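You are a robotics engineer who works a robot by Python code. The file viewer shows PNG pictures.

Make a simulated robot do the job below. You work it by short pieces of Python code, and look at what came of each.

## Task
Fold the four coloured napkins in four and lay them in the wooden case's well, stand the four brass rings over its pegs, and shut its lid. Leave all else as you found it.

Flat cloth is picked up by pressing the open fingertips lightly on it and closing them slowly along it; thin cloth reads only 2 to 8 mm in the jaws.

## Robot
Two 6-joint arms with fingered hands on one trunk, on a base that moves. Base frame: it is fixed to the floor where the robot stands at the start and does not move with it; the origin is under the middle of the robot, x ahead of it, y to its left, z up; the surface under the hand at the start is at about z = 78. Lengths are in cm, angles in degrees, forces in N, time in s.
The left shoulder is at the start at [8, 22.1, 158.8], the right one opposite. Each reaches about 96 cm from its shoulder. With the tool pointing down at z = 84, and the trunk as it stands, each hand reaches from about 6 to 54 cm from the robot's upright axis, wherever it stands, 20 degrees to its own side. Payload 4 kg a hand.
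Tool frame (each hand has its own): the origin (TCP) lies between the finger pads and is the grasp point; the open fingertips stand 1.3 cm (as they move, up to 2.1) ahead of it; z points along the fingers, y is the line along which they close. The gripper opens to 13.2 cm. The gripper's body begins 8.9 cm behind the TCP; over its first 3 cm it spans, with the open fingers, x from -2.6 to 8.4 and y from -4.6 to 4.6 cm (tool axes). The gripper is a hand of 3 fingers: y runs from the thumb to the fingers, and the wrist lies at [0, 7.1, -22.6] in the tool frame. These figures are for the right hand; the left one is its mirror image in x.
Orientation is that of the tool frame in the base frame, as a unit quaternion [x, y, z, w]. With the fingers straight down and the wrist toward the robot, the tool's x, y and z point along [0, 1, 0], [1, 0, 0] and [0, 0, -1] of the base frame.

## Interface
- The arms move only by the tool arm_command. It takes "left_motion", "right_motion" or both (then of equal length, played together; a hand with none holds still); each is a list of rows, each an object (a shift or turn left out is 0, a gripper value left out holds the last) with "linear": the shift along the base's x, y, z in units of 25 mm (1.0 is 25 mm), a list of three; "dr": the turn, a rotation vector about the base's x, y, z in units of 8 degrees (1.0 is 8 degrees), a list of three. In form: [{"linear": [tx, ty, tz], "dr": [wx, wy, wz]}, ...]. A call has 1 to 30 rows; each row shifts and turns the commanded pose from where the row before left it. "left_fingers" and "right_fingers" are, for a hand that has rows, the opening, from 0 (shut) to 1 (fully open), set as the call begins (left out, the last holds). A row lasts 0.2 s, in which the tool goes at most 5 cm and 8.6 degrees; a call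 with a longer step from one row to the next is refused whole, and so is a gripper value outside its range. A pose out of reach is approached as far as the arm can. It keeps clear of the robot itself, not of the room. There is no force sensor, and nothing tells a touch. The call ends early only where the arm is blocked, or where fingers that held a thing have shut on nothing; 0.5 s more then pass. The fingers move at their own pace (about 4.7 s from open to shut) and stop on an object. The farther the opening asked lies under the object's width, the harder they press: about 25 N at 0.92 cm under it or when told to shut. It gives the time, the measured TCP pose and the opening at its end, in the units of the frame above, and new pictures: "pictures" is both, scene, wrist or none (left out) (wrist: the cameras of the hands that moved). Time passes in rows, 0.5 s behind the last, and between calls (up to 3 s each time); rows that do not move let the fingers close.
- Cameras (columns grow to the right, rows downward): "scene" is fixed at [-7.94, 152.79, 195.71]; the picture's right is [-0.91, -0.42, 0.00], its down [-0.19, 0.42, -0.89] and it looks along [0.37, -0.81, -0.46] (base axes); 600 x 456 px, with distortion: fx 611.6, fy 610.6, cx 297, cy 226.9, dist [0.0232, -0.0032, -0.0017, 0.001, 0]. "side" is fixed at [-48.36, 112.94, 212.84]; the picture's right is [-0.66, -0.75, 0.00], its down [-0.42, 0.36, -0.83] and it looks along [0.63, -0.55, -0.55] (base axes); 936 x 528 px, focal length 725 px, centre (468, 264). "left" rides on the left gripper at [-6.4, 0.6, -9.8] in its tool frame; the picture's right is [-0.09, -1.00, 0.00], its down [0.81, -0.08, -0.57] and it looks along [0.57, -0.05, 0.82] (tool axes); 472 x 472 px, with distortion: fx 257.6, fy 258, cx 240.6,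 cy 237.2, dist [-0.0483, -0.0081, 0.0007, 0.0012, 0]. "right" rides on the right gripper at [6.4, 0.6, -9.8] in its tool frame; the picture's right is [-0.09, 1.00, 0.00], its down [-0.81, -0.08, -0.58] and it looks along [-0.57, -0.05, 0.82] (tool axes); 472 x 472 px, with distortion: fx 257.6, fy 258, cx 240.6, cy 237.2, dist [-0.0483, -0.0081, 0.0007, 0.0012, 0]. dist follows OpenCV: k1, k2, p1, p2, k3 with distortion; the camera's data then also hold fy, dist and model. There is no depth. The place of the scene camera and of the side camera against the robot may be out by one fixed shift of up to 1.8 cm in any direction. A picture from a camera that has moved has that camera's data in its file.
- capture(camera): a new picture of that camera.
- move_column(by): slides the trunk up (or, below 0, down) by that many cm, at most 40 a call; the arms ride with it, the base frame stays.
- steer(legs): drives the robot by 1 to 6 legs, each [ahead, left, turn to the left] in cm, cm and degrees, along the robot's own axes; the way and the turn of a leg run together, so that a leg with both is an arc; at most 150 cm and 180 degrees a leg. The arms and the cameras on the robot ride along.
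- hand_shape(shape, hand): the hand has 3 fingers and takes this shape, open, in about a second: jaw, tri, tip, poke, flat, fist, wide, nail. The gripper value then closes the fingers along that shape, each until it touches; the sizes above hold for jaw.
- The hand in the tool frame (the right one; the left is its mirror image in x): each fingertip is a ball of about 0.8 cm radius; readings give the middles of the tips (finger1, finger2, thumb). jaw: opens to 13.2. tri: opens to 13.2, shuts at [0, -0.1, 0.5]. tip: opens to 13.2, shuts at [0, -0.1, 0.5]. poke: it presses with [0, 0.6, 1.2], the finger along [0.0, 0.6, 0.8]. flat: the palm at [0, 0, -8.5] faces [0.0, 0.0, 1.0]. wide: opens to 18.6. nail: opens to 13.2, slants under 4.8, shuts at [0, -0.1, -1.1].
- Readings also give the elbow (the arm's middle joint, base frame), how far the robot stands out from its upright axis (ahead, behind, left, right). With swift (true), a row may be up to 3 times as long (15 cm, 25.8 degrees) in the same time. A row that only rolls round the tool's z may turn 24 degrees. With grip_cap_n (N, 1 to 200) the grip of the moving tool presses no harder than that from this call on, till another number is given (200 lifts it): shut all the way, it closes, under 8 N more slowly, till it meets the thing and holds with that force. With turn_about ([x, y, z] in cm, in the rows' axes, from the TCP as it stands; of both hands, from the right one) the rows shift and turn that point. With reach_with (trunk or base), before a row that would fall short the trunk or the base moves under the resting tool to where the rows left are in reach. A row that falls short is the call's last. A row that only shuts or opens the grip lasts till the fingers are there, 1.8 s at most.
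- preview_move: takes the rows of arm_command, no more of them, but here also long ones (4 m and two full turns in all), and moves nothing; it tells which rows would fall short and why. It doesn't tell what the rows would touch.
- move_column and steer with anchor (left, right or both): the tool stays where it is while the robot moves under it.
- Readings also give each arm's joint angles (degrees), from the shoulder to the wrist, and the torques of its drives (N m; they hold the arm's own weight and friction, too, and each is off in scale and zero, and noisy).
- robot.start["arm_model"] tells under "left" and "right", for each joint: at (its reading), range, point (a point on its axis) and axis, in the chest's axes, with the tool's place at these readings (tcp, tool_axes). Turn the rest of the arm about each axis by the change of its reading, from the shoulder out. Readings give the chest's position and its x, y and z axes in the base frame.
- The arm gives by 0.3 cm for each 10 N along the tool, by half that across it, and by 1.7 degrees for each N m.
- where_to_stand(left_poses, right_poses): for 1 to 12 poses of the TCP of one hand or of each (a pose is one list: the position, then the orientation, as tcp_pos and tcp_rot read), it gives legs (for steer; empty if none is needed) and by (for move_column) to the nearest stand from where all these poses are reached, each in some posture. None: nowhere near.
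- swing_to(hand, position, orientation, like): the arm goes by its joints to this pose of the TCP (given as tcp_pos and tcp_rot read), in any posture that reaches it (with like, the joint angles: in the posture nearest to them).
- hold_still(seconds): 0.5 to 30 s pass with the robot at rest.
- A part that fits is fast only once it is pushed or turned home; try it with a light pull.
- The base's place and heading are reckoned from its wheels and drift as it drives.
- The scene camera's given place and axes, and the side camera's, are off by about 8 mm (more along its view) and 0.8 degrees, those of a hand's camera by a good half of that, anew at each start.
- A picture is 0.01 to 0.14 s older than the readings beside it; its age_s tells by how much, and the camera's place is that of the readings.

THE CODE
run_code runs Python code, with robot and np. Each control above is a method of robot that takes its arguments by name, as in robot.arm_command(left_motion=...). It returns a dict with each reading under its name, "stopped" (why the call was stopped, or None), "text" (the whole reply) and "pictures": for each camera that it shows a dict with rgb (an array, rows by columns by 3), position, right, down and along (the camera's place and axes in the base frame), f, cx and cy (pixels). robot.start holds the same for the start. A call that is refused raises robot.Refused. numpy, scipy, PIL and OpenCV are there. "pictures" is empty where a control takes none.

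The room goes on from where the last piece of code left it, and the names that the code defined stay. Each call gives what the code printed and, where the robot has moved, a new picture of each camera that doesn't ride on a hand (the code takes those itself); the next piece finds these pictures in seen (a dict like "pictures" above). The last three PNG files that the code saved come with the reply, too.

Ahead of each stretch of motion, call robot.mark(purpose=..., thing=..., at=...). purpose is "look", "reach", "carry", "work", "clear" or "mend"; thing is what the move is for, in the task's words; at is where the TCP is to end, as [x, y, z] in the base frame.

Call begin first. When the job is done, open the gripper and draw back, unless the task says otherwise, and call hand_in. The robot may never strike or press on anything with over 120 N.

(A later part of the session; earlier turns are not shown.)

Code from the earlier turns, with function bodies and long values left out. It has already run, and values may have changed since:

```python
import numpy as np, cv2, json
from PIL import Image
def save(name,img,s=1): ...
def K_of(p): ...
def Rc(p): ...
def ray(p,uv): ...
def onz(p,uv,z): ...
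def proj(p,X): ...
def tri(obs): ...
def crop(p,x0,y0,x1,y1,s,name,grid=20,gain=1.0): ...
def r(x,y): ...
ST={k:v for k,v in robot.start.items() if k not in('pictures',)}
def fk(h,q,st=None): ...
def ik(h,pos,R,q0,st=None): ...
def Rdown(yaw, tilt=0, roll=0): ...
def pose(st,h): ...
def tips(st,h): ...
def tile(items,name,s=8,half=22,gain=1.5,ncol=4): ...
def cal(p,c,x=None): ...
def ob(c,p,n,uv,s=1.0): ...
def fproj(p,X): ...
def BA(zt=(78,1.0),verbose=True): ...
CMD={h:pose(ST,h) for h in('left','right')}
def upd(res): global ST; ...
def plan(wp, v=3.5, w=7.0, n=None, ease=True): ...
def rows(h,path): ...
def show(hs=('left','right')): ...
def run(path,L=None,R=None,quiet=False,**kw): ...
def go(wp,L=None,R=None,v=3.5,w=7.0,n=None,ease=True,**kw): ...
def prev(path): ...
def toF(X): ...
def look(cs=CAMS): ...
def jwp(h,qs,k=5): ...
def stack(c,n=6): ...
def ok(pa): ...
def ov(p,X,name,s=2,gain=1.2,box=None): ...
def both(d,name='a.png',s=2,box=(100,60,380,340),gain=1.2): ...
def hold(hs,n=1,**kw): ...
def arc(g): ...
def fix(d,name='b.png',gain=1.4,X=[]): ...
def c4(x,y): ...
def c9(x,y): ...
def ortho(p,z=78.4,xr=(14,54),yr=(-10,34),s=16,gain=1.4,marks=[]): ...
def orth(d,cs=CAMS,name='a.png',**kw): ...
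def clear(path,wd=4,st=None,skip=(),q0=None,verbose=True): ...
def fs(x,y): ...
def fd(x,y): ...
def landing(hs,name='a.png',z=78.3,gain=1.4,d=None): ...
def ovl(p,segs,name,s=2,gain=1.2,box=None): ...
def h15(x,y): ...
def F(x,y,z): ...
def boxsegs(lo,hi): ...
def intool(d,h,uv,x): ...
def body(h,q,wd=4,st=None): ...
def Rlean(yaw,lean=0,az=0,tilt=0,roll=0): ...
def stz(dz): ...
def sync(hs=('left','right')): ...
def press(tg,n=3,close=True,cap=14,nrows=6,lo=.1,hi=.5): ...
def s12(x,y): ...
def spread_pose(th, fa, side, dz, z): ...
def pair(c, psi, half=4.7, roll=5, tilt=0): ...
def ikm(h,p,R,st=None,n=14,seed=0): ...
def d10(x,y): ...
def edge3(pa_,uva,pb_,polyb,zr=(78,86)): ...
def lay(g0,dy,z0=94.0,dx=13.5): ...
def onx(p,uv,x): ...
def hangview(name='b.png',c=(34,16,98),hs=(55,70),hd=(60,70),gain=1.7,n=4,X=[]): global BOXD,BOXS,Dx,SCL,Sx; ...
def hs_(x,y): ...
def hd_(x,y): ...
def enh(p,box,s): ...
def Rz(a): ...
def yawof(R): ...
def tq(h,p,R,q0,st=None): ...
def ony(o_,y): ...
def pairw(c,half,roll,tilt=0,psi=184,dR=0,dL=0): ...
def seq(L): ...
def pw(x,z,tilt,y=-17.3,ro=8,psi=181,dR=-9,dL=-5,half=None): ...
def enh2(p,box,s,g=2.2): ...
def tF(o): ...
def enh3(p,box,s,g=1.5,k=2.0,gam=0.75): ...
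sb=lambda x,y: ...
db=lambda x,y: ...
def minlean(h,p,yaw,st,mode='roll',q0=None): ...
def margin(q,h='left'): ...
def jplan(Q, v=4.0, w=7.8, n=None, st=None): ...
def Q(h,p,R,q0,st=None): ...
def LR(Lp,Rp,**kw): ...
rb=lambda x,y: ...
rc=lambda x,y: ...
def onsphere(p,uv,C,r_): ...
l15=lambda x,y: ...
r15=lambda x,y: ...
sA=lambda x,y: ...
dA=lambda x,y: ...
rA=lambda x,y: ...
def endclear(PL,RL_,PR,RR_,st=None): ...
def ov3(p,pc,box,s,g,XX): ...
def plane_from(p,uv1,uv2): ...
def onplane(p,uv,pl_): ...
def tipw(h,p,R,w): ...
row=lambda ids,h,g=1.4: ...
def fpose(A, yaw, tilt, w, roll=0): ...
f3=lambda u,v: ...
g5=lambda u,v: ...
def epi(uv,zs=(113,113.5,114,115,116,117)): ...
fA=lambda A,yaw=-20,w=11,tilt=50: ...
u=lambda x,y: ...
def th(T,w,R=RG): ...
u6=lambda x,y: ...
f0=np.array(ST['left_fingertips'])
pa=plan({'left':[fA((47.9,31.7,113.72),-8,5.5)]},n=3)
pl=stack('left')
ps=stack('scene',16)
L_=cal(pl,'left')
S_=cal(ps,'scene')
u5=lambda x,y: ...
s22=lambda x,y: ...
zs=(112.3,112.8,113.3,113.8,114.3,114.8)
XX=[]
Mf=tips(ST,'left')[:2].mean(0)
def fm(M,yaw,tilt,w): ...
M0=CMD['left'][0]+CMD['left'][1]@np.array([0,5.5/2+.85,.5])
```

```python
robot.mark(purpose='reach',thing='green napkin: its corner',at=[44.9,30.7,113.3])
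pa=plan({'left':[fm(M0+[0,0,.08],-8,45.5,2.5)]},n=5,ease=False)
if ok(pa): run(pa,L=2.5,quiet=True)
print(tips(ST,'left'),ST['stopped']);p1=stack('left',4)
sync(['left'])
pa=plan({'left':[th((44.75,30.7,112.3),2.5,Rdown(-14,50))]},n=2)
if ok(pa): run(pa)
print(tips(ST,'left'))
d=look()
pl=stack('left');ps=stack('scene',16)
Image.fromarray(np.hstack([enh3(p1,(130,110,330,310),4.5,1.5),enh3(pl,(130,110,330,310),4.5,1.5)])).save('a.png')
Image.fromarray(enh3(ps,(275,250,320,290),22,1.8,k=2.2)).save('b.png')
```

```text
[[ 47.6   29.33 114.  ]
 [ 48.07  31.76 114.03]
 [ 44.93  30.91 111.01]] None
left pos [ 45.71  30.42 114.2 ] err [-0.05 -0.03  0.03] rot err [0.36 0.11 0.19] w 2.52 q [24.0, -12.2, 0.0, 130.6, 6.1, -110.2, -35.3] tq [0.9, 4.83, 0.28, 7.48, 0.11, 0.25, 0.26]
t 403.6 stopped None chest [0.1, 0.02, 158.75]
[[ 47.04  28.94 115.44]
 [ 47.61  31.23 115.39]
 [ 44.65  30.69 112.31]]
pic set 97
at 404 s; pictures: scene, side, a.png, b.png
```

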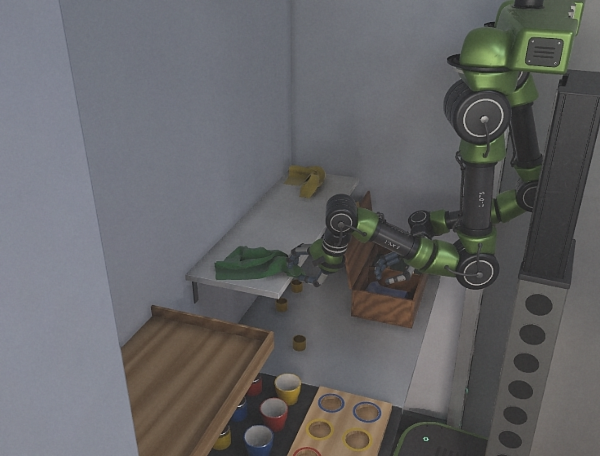

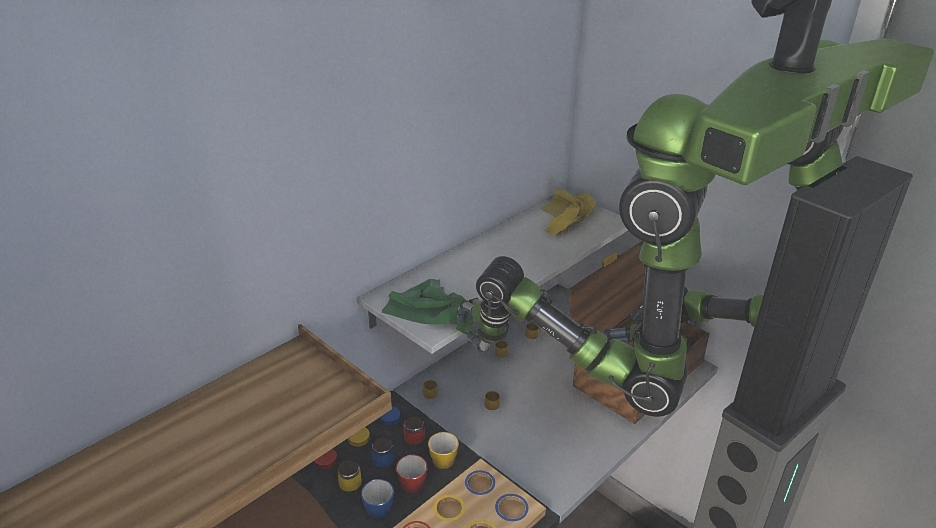

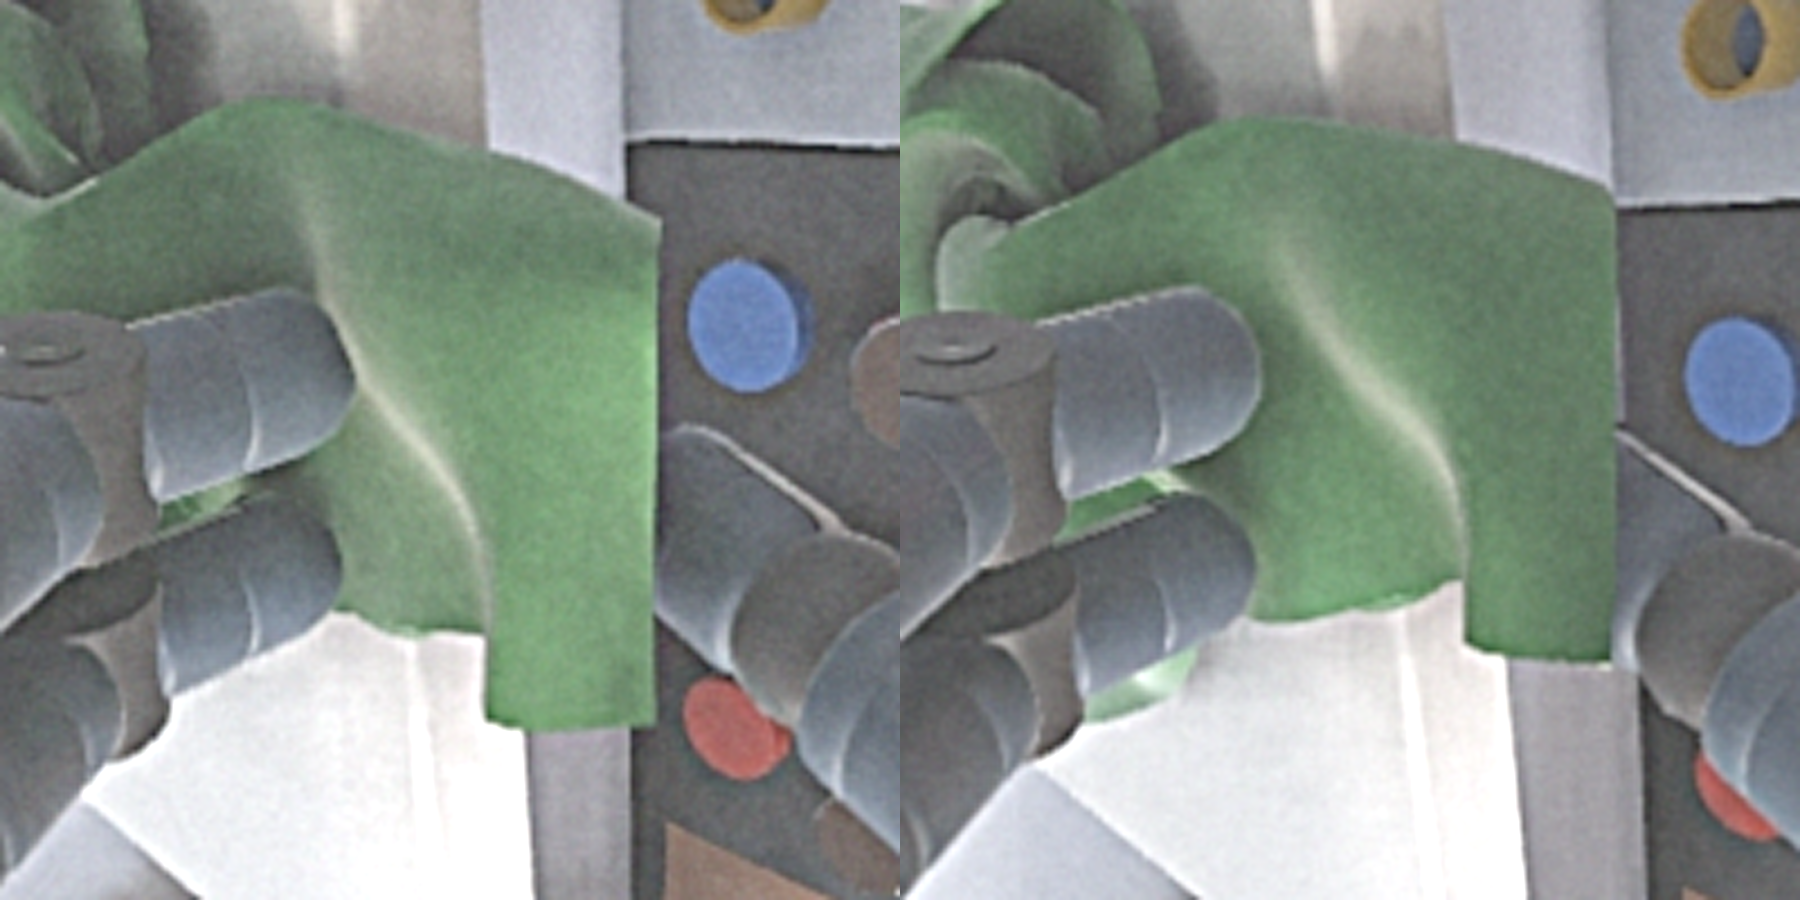

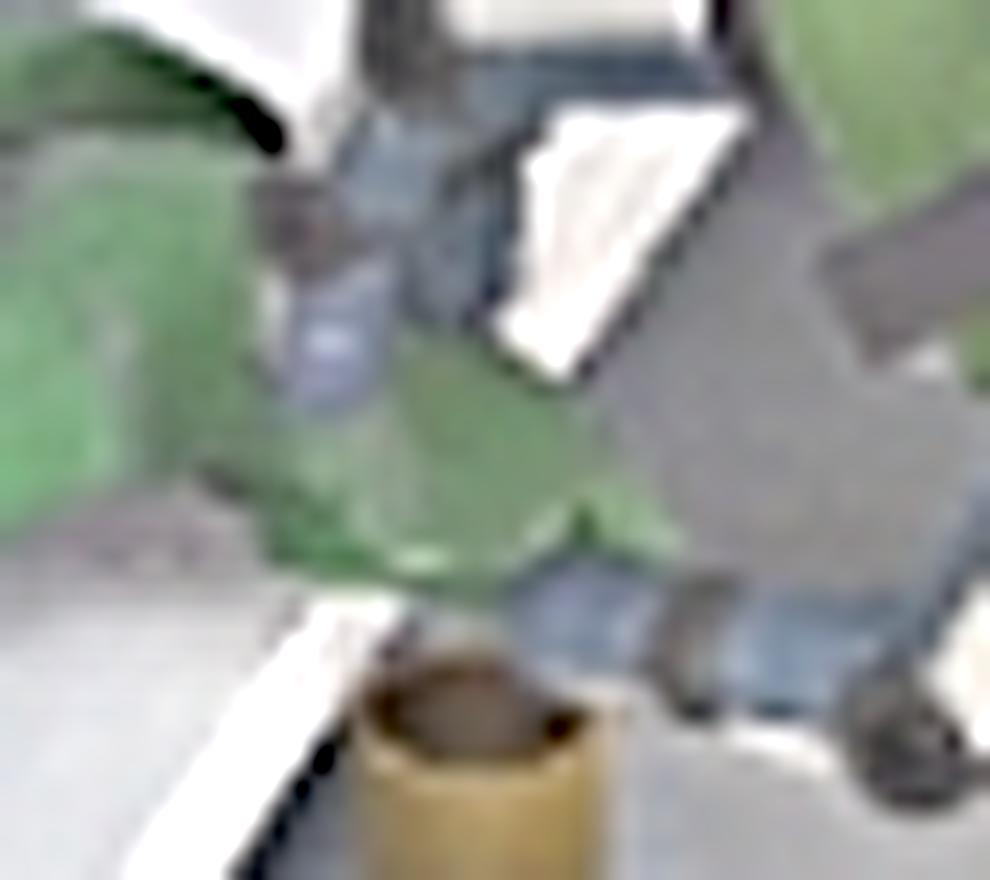

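```python
pa=plan({'left':[th((44.75,30.7,112.5),-.3,Rdown(-16,50))]},n=5,ease=False)
if ok(pa): run({'left':pa['left']+[pa['left'][-1]]*2},L=0,grip_cap_n=14)
print(tips(ST,'left'),ST['left_fingertips'])
d=look()
pl=stack('left');ps=stack('scene',16)
Image.fromarray(enh3(pl,(130,110,330,310),6,1.5)).save('a.png')
Image.fromarray(enh3(ps,(275,250,320,290),22,1.8,k=2.2)).save('b.png')
```

```text
left pos [ 44.88  30.65 113.28] err [-0.01 -0.01 -0.01] rot err [0.36 0.22 0.1 ] w 0.0 q [25.9, -13.2, 0.0, 129.9, 6.7, -109.1, -39.2] tq [0.86, 4.25, 0.48, 8.1, -0.01, 0.25, 0.23]
t 405.3 stopped None chest [0.11, 0.03, 158.75]
[[ 45.5   29.22 113.33]
 [ 45.77  31.74 113.05]
 [ 44.89  30.72 112.49]] [[-1.21, 0.68, 0.72], [1.29, 0.18, 0.58], [0.07, -0.61, 0.51]]
pic set 98
at 405 s; pictures: scene, side, a.png, b.png
```

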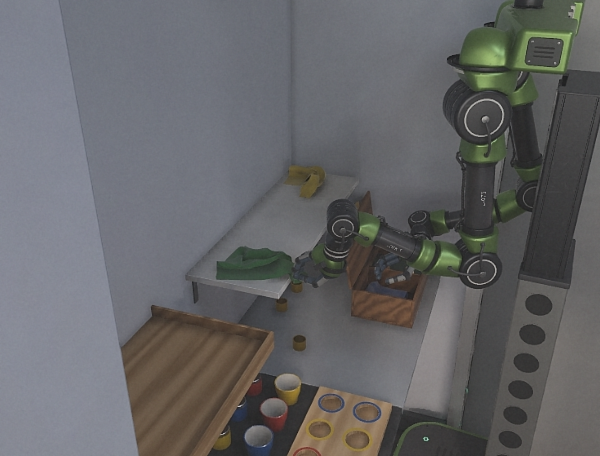

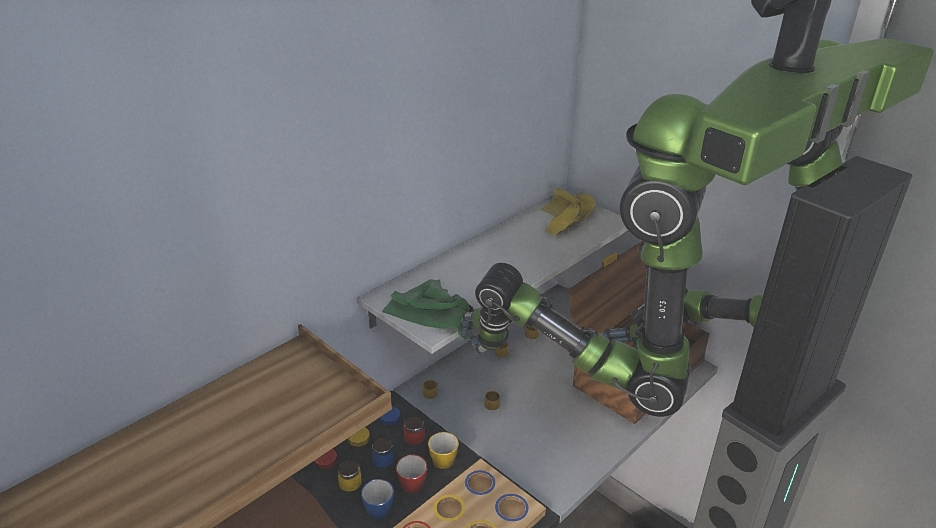

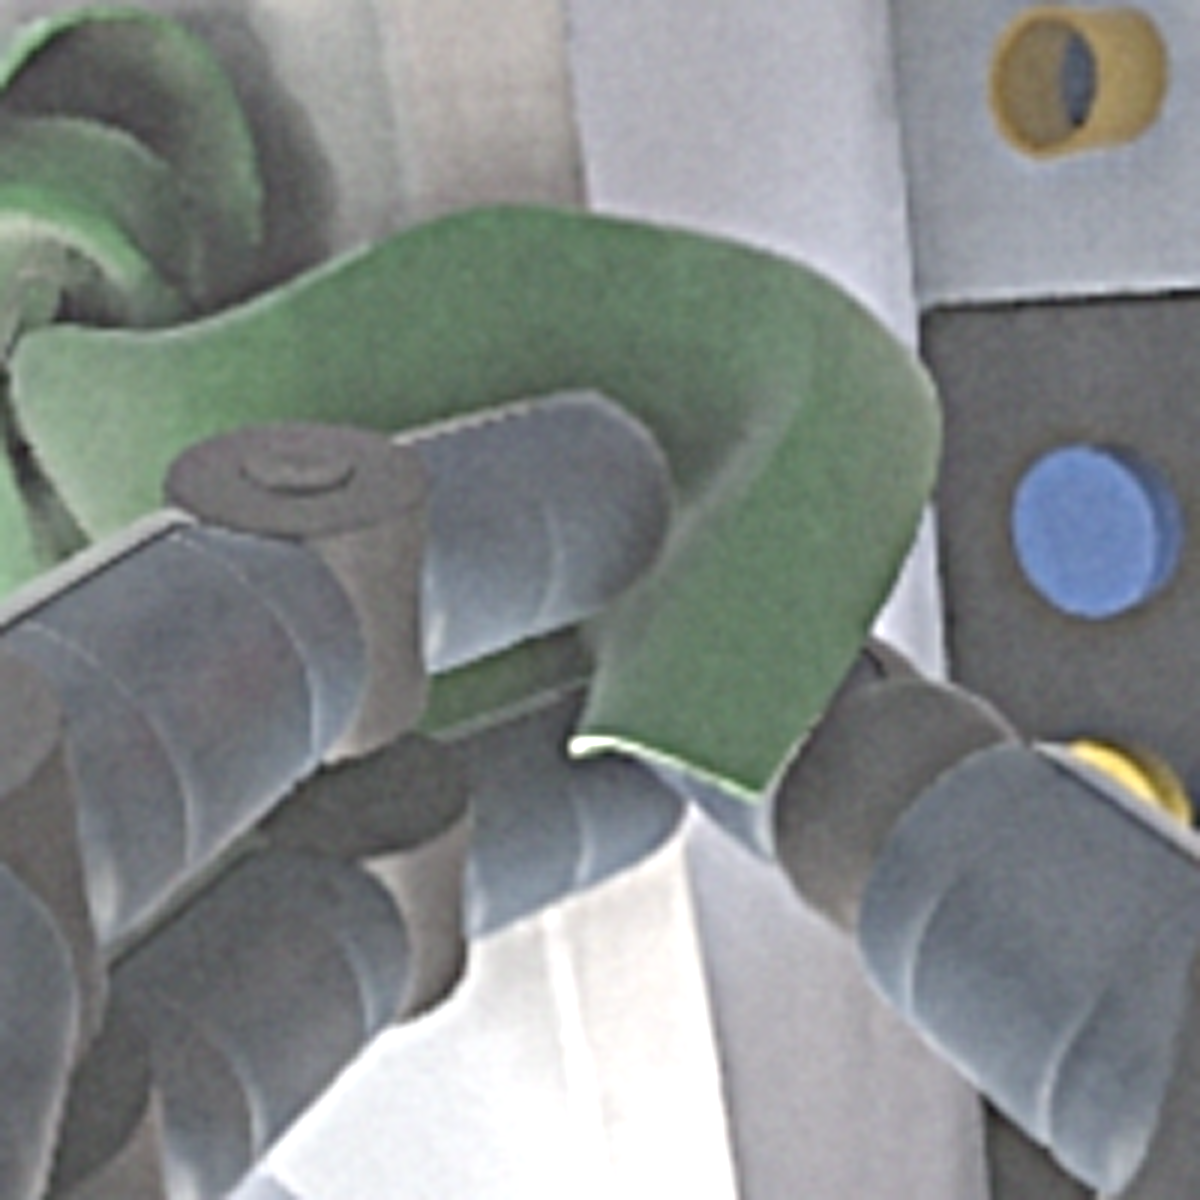

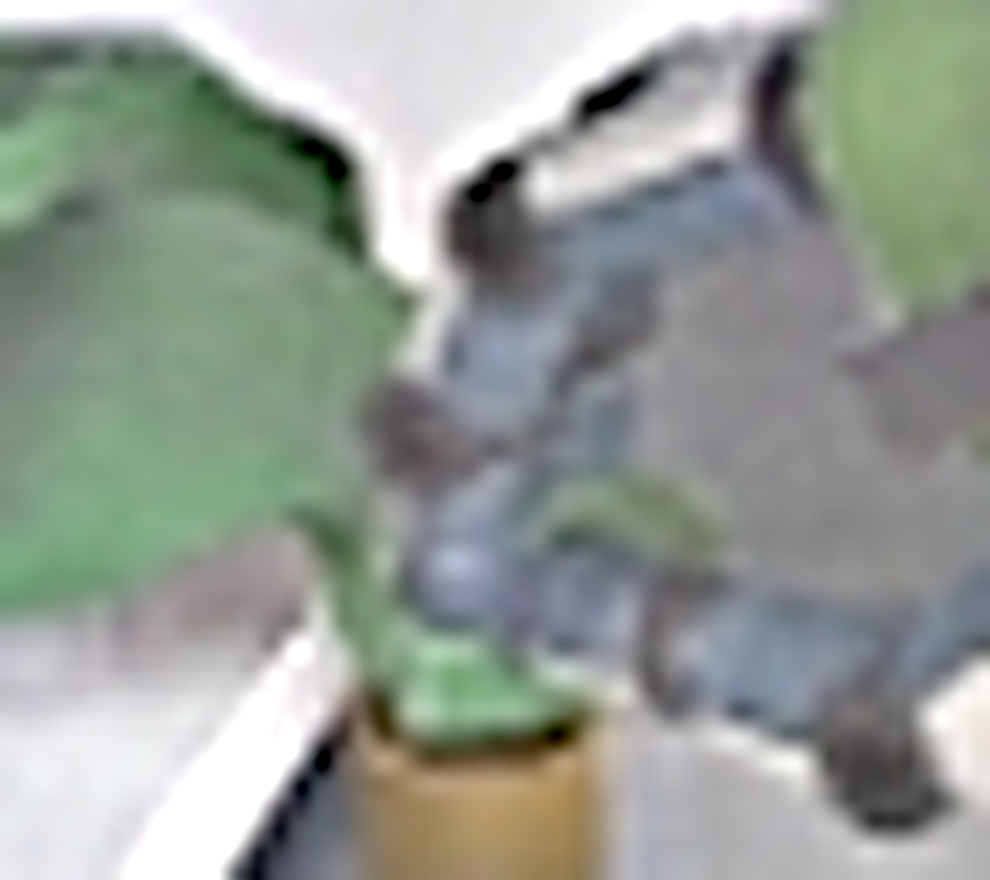

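```python
Lp=[((40.5,27.5,114.5),Rlean(-8,52,-10)),((35.5,22,115.8),Rlean(40,46,0)),((32.5,18.5,116.5),Rlean(85,24,-5)),((33.2,18.2,117),Rlean(112,8,-60)),((34,18.3,117.3),Rlean(132,8,-110))]
pa=plan({'left':Lp},v=2.2,w=7.5)
m=clear(pa,wd=0.3);print(m)
if m>.5 and ok(pa):
    robot.mark(purpose='carry',thing='green napkin: hang it from its corner',at=[34,18.3,117.3])
    run(pa)
print(ST['left_fingertips'])
d=look()
Image.fromarray(np.hstack([enh3(d['left'],(0,0,472,472),2,1.3),enh3(d['right'],(0,0,472,472),2,1.3)])).save('a.png')
```

```text
left 27 rows ikerr 0.69 qend [  11.  -16.    0.  143.   41. -102.  141.] maxdq 9.0 {'shelf': (0.8, 'f1', 0)}
between arms (18.4, 'tb', 'cam', 15)
-0.6864595490024836
[[-1.21, 0.68, 0.72], [1.29, 0.18, 0.58], [0.07, -0.61, 0.51]]
pic set 99
at 405 s; pictures: a.png
```

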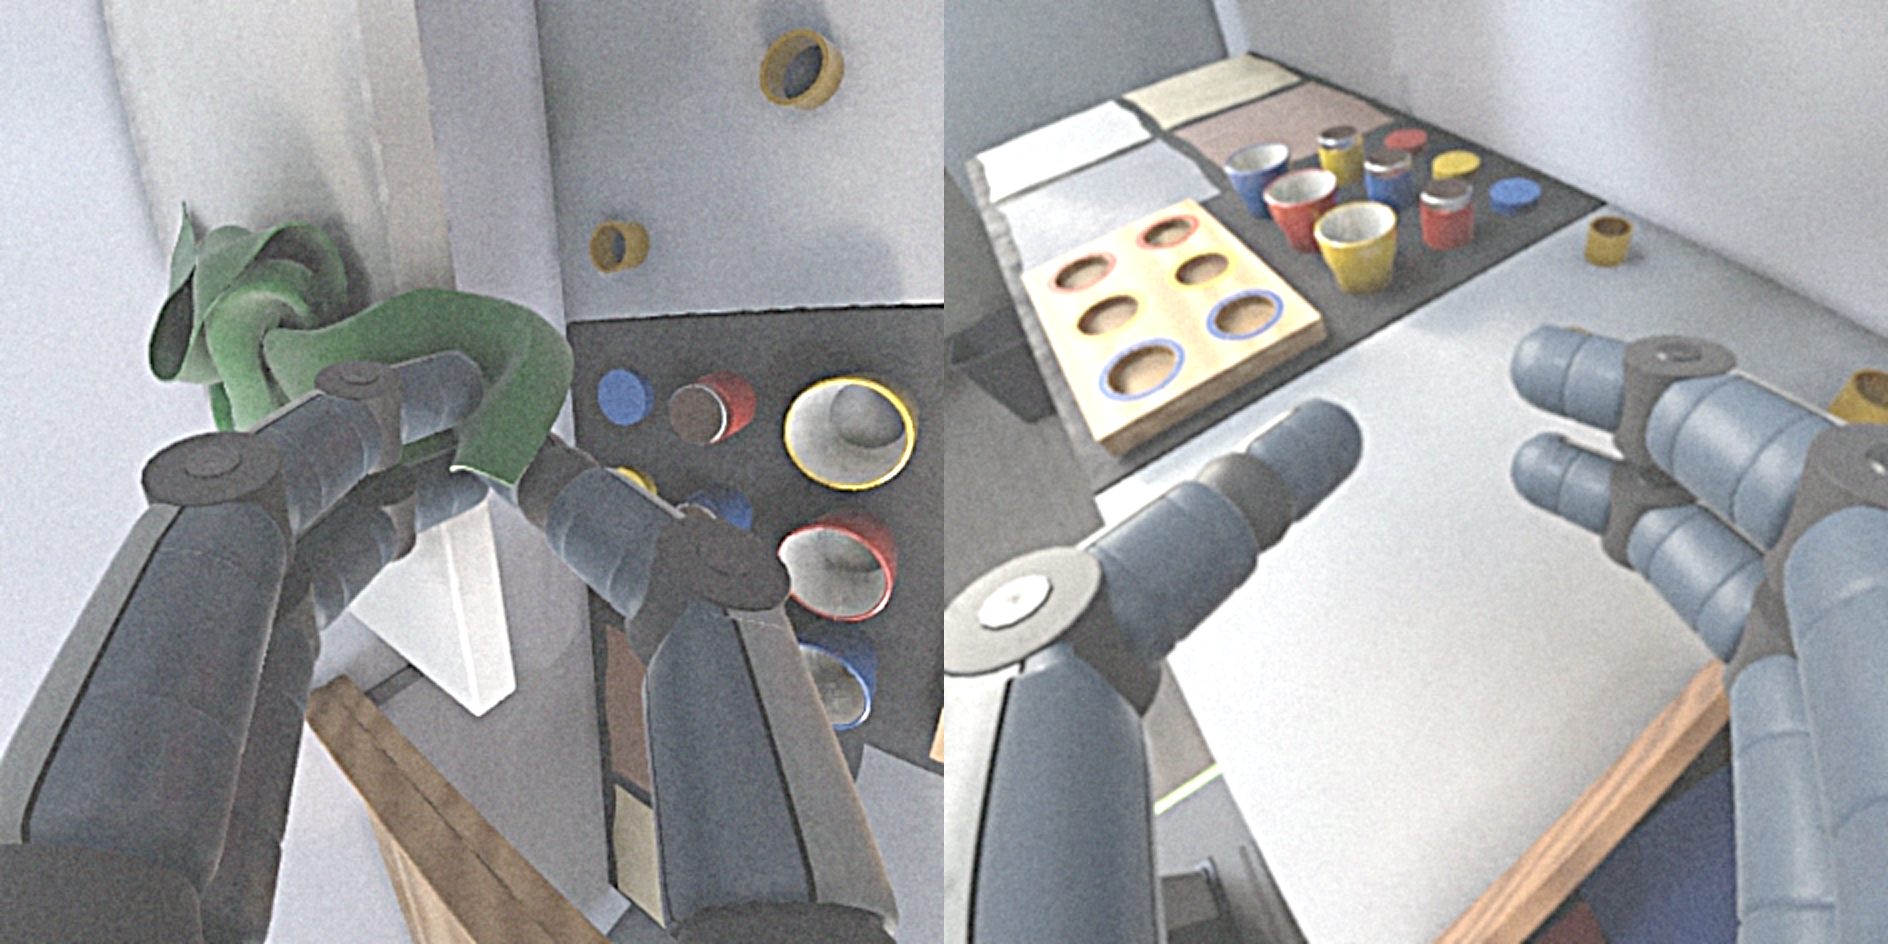

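```python
def qs(pa,h,step=2):
    q=np.array(ST[h+'_joint angles'])
    for i,(p,R) in enumerate(pa[h]):
        q,e=ik(h,p,R,q)
        if i%step==0 or e>.05: print(h,i,p.round(1),q.round(0),round(e,2))
qs(pa,'left')
Lp=[((41,27,114.5),Rlean(-8,53,-10)),((37.5,21.5,115.6),Rlean(40,47,0)),((35.3,18.3,116.3),Rlean(85,25,-5)),((34,18,117),Rlean(112,8,-60)),((34,18.3,117.3),Rlean(132,8,-110))]
pa=plan({'left':Lp},v=2.2,w=7.5)
m=clear(pa,wd=0.3);print(m,ok(pa))
```

```text
left 0 [ 44.2  30.2 113.5] [  26.  -14.    0.  131.    7. -109.  -38.] 0.0
left 2 [ 41.3  28.2 114.3] [  24.  -21.    0.  137.    8. -107.  -31.] 0.0
left 4 [ 39.2  26.2 114.8] [  21.  -26.    0.  141.   11. -108.  -18.] 0.0
left 6 [ 37.6  24.5 115.3] [  19.  -29.    0.  143.   18. -109.   -3.] 0.0
left 8 [ 36.3  22.9 115.6] [  18.  -31.    0.  145.   24. -108.   13.] 0.0
left 10 [ 35.2  21.6 115.9] [  16.  -32.    0.  147.   30. -107.   28.] 0.0
left 11 [ 34.6  21.  116. ] [  15.  -32.    0.  147.   33. -107.   37.] 0.11
left 12 [ 34.1  20.4 116.1] [  14.  -32.    0.  147.   35. -107.   45.] 0.38
left 13 [ 33.6  19.8 116.2] [  14.  -31.    0.  147.   38. -107.   52.] 0.57
left 14 [ 33.1  19.3 116.3] [  14.  -31.    0.  147.   41. -107.   60.] 0.68
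left 15 [ 32.8  18.9 116.3] [  14.  -30.    0.  147.   43. -106.   67.] 0.69
left 16 [ 32.6  18.6 116.4] [  15.  -30.    0.  147.   46. -106.   74.] 0.58
left 17 [ 32.5  18.5 116.5] [  15.  -29.    0.  147.   48. -106.   81.] 0.37
left 18 [ 32.6  18.4 116.6] [  14.  -27.    0.  147.   48. -106.   90.] 0.12
left 20 [ 32.8  18.3 116.8] [  14.  -23.    0.  146.   49. -106.  106.] 0.0
left 22 [ 33.2  18.2 117. ] [  14.  -19.    0.  143.   50. -107.  121.] 0.0
left 24 [ 33.7  18.2 117.2] [  12.  -17.    0.  143.   44. -103.  134.] 0.0
left 26 [ 34.   18.3 117.3] [  11.  -16.    0.  143.   41. -102.  141.] 0.0
left 27 rows ikerr 0.0 qend [  11.  -16.    0.  143.   41. -102.  141.] maxdq 8.0 {'shelf': (0.7, 'f1', 0)}
between arms (18.7, 'tb', 'cam', 15)
2.1399765886299806 True
at 405 s; pictures: scene, side
```

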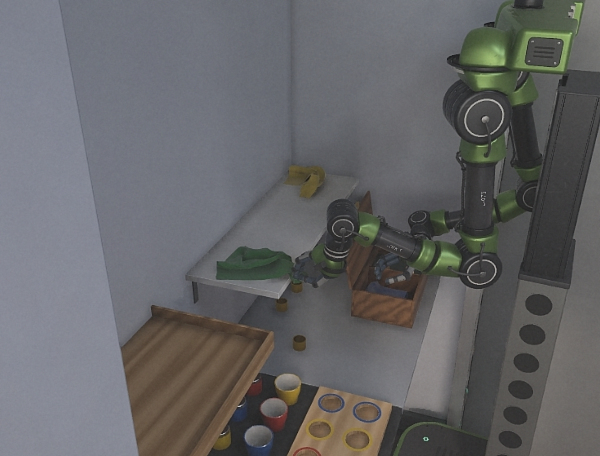

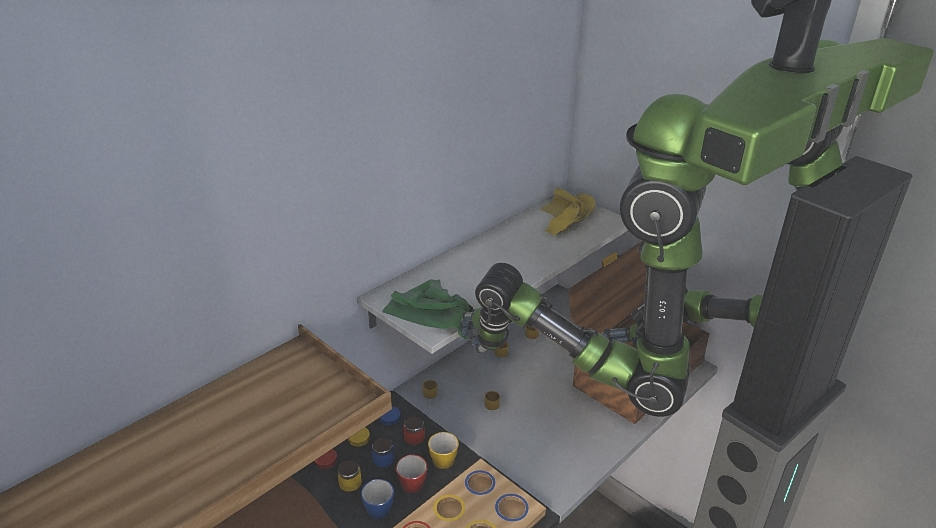

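```python
robot.mark(purpose='carry',thing='green napkin: hang it from its corner',at=[34,18.3,117.3])
run(pa)
print(ST['left_fingertips'])
d=look()
Image.fromarray(np.hstack([enh3(d['left'],(0,0,472,472),2,1.3),enh3(d['right'],(0,0,472,472),2,1.3)])).save('a.png')
```

```text
left pos [ 34.02  18.26 117.36] err [ 0.02 -0.04  0.06] rot err [-0.27 -0.07 -0.03] w 0.0 q [11.3, -16.4, 0.0, 143.3, 41.3, -102.1, 141.5] tq [0.15, 2.24, 0.92, 7.21, 0.19, 0.51, 0.3]
t 411.3 stopped None chest [0.08, 0.01, 158.75]
[[-1.21, 0.68, 0.72], [1.18, 0.1, 0.48], [0.07, -0.61, 0.51]]
pic set 100
at 412 s; pictures: scene, side, a.png
```

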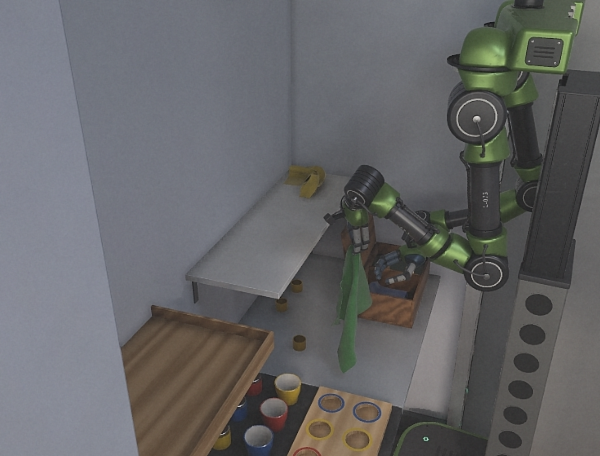

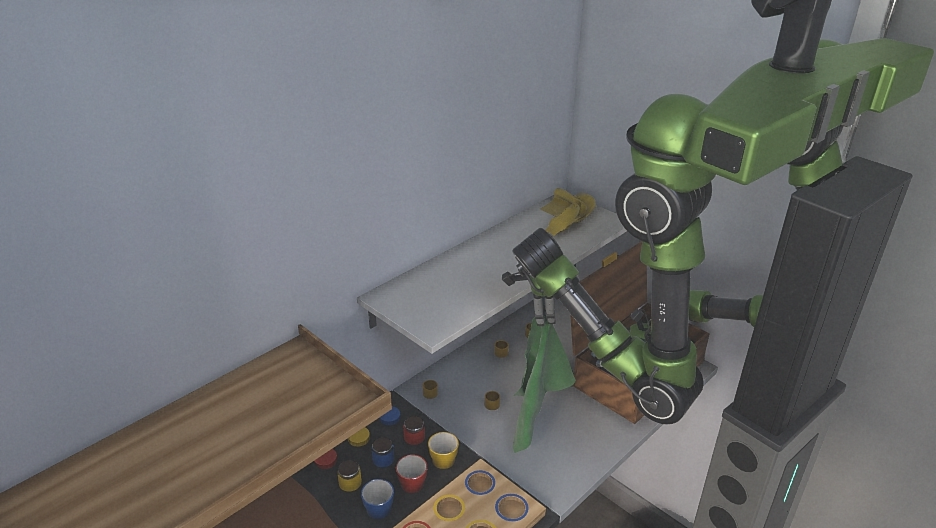

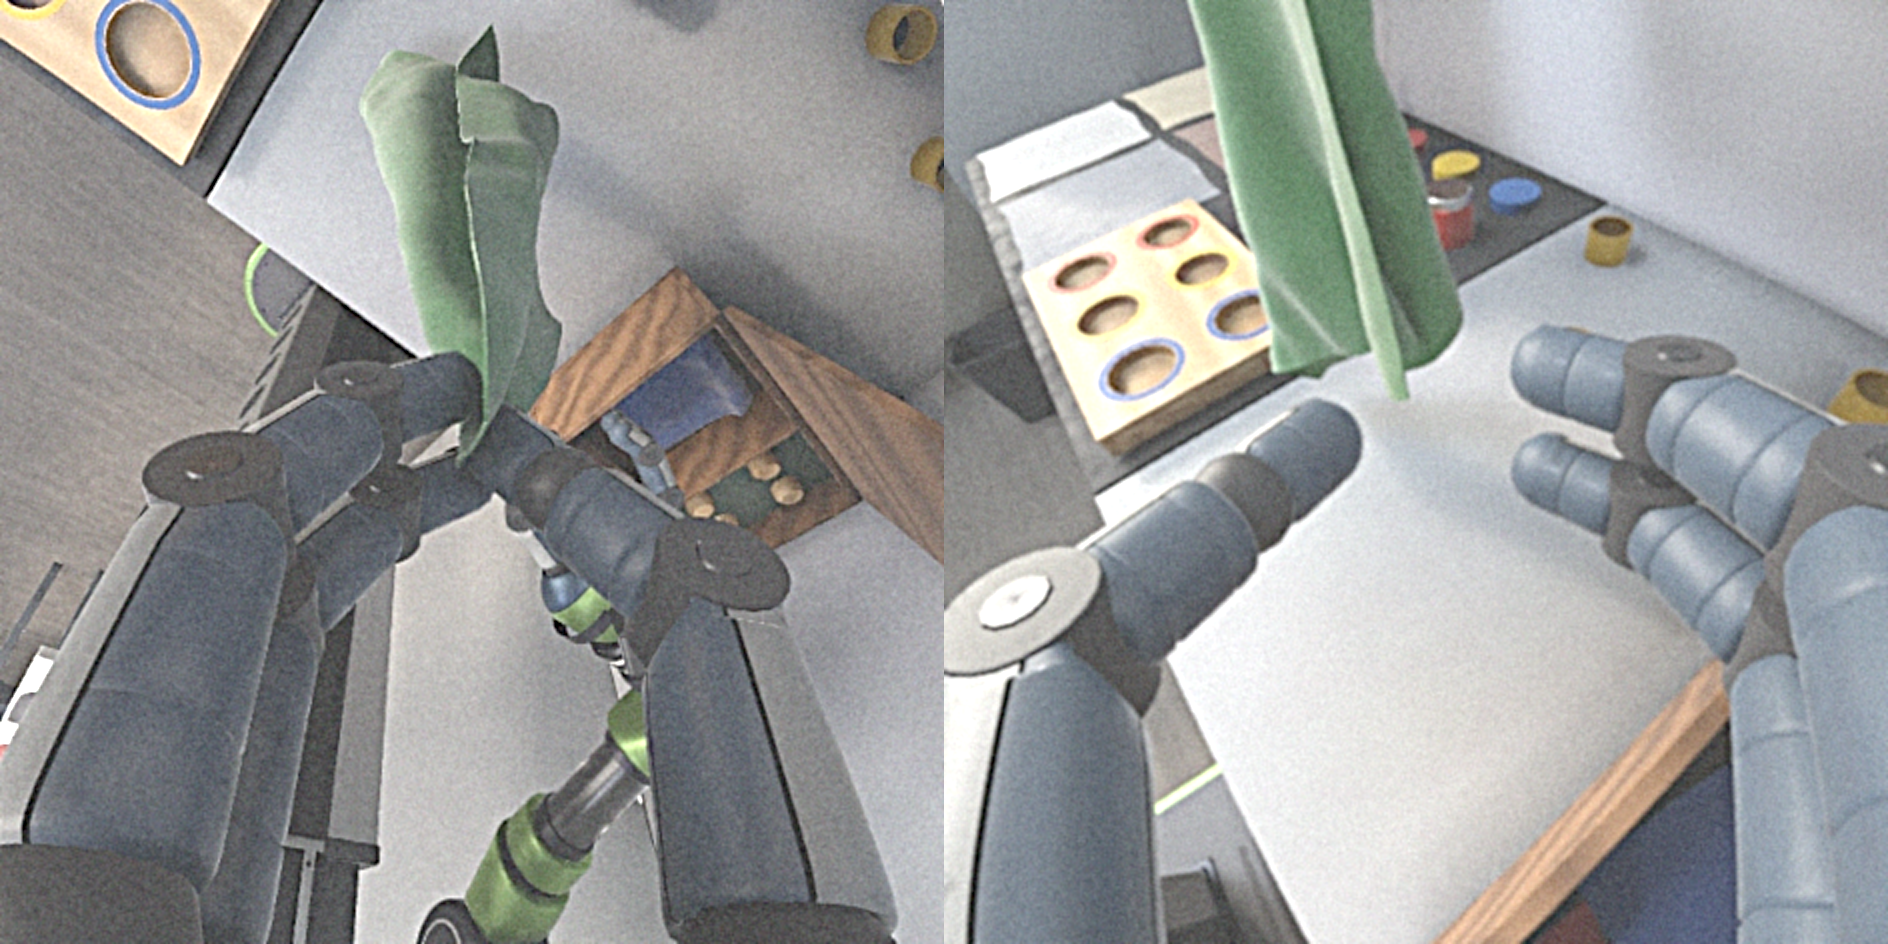

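```python
pl=stack('left',10);pr=stack('right',10);ps=stack('scene',20);pd=stack('side',20)
L_=cal(pl,'left');R_=cal(pr,'right');S_=cal(ps,'scene');D_=cal(pd,'side')
Image.fromarray(np.hstack([enh3(pl,(160,0,310,250),5,1.5),enh3(pr,(110,0,290,250),5,1.3)])).save('a.png')
Image.fromarray(np.hstack([enh3(ps,(320,235,390,385),8,1.9,k=2.3),enh3(pd,(500,310,590,460),8,1.7,k=2.3)])).save('b.png')
print(tips(ST,'left'),tips(ST,'right'),pr['position'],pl['position'])
```

```text
[[ 34.43  19.46 116.45]
 [ 33.06  17.49 117.03]
 [ 34.35  17.69 116.91]] [[ 32.84   2.12 101.16]
 [ 32.48   1.3   98.89]
 [ 28.73   4.13 100.  ]] [ 27.37  -3.74 109.56] [ 38.75  24.22 126.13]
at 417 s; pictures: a.png, b.png
```

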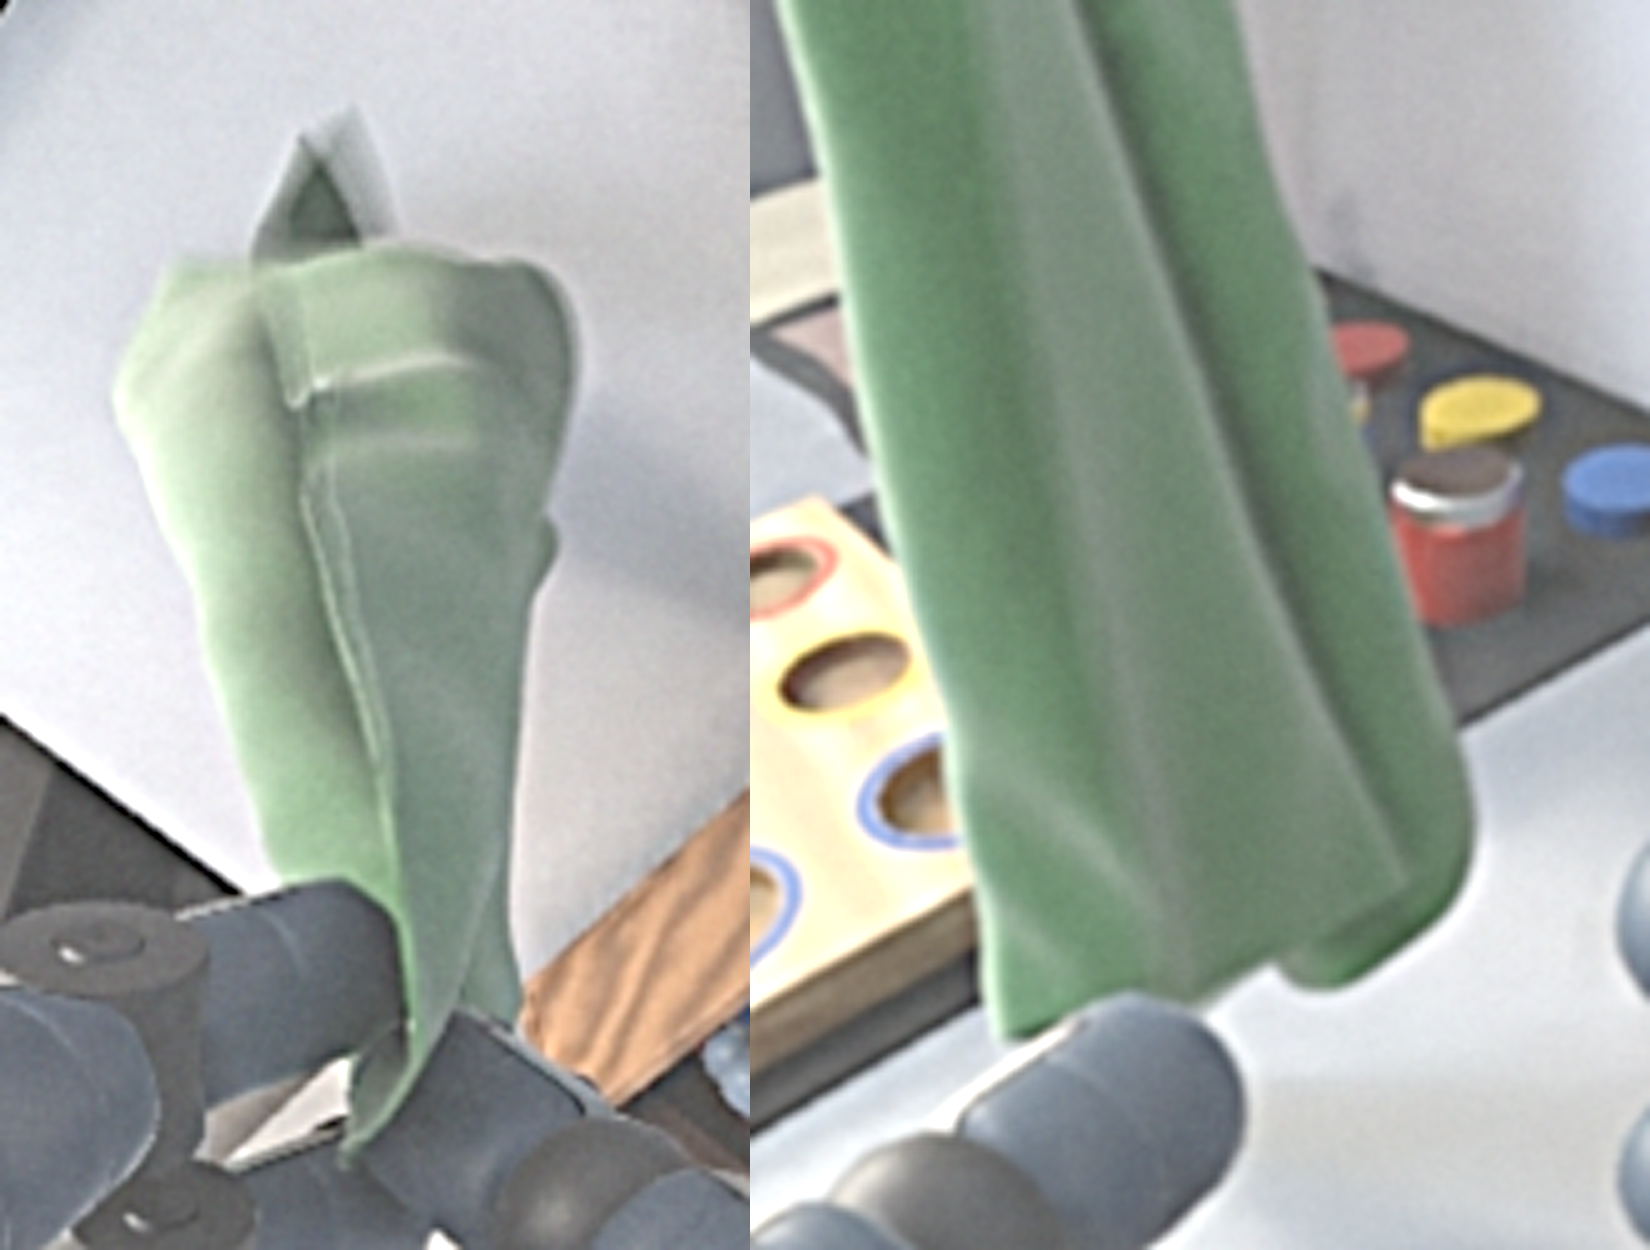

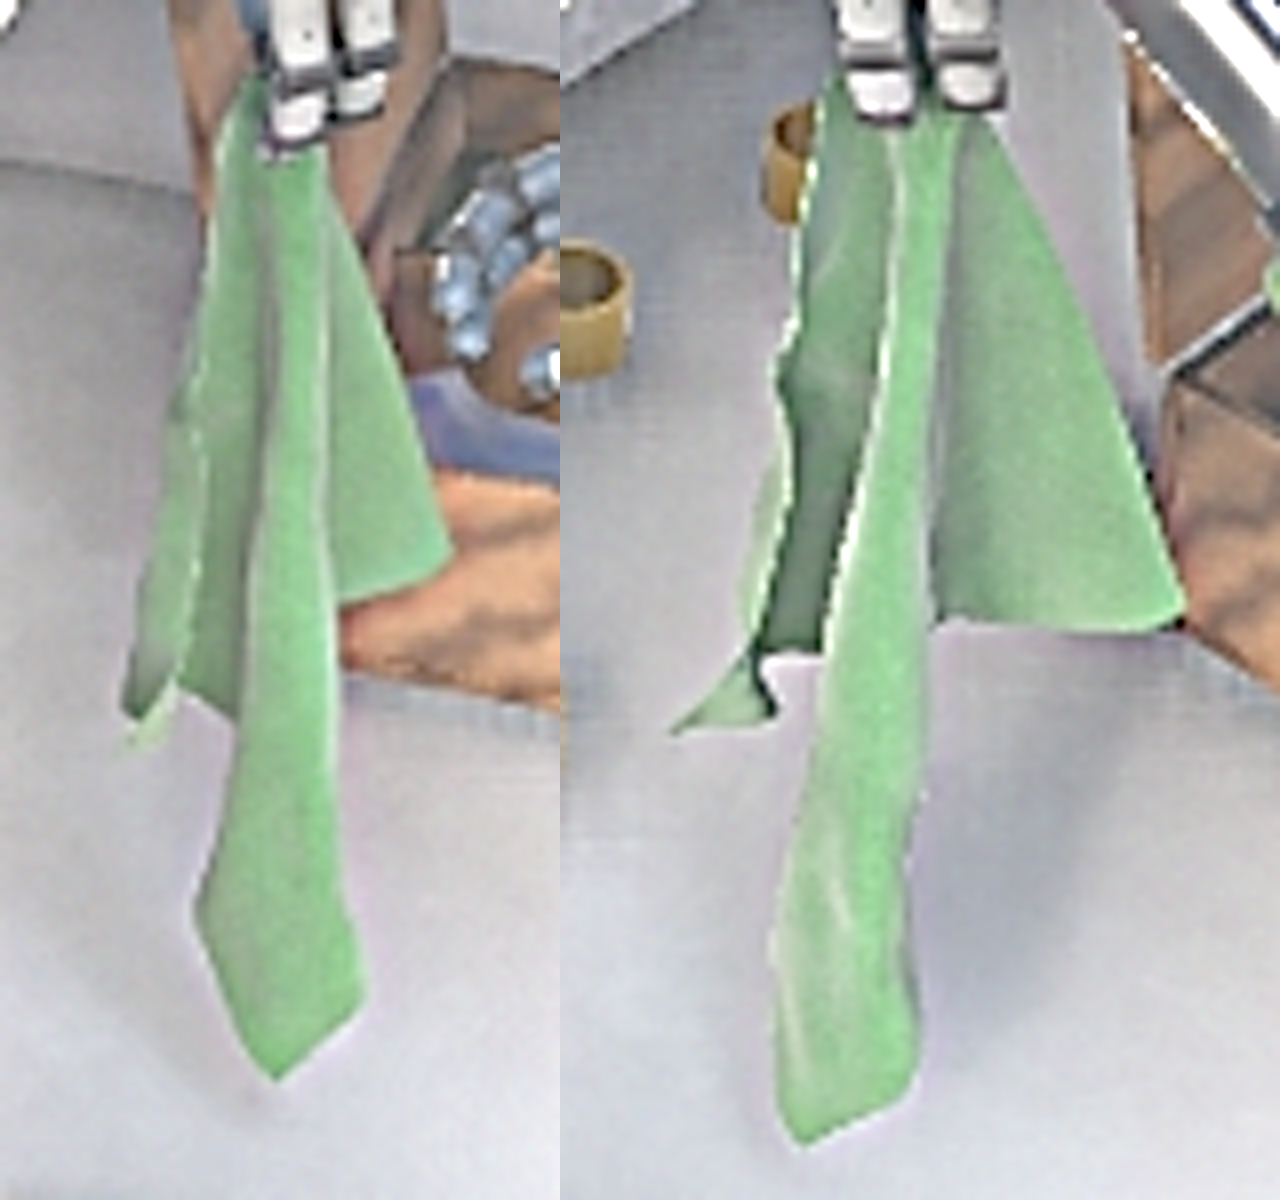

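```python
pl=stack('left',10);pr=stack('right',10);ps=stack('scene',20);pd=stack('side',20)
L_=cal(pl,'left');R_=cal(pr,'right');S_=cal(ps,'scene');D_=cal(pd,'side')
Image.fromarray(np.hstack([enh3(pl,(160,0,310,250),5,1.5),enh3(pr,(110,0,290,250),5,1.3)])).save('a.png')
Image.fromarray(np.hstack([enh3(ps,(320,235,390,385),8,1.9,k=2.3),enh3(pd,(500,310,590,460),8,1.7,k=2.3)])).save('b.png')
```

```text
at 417 s; pictures: a.png, b.png
```

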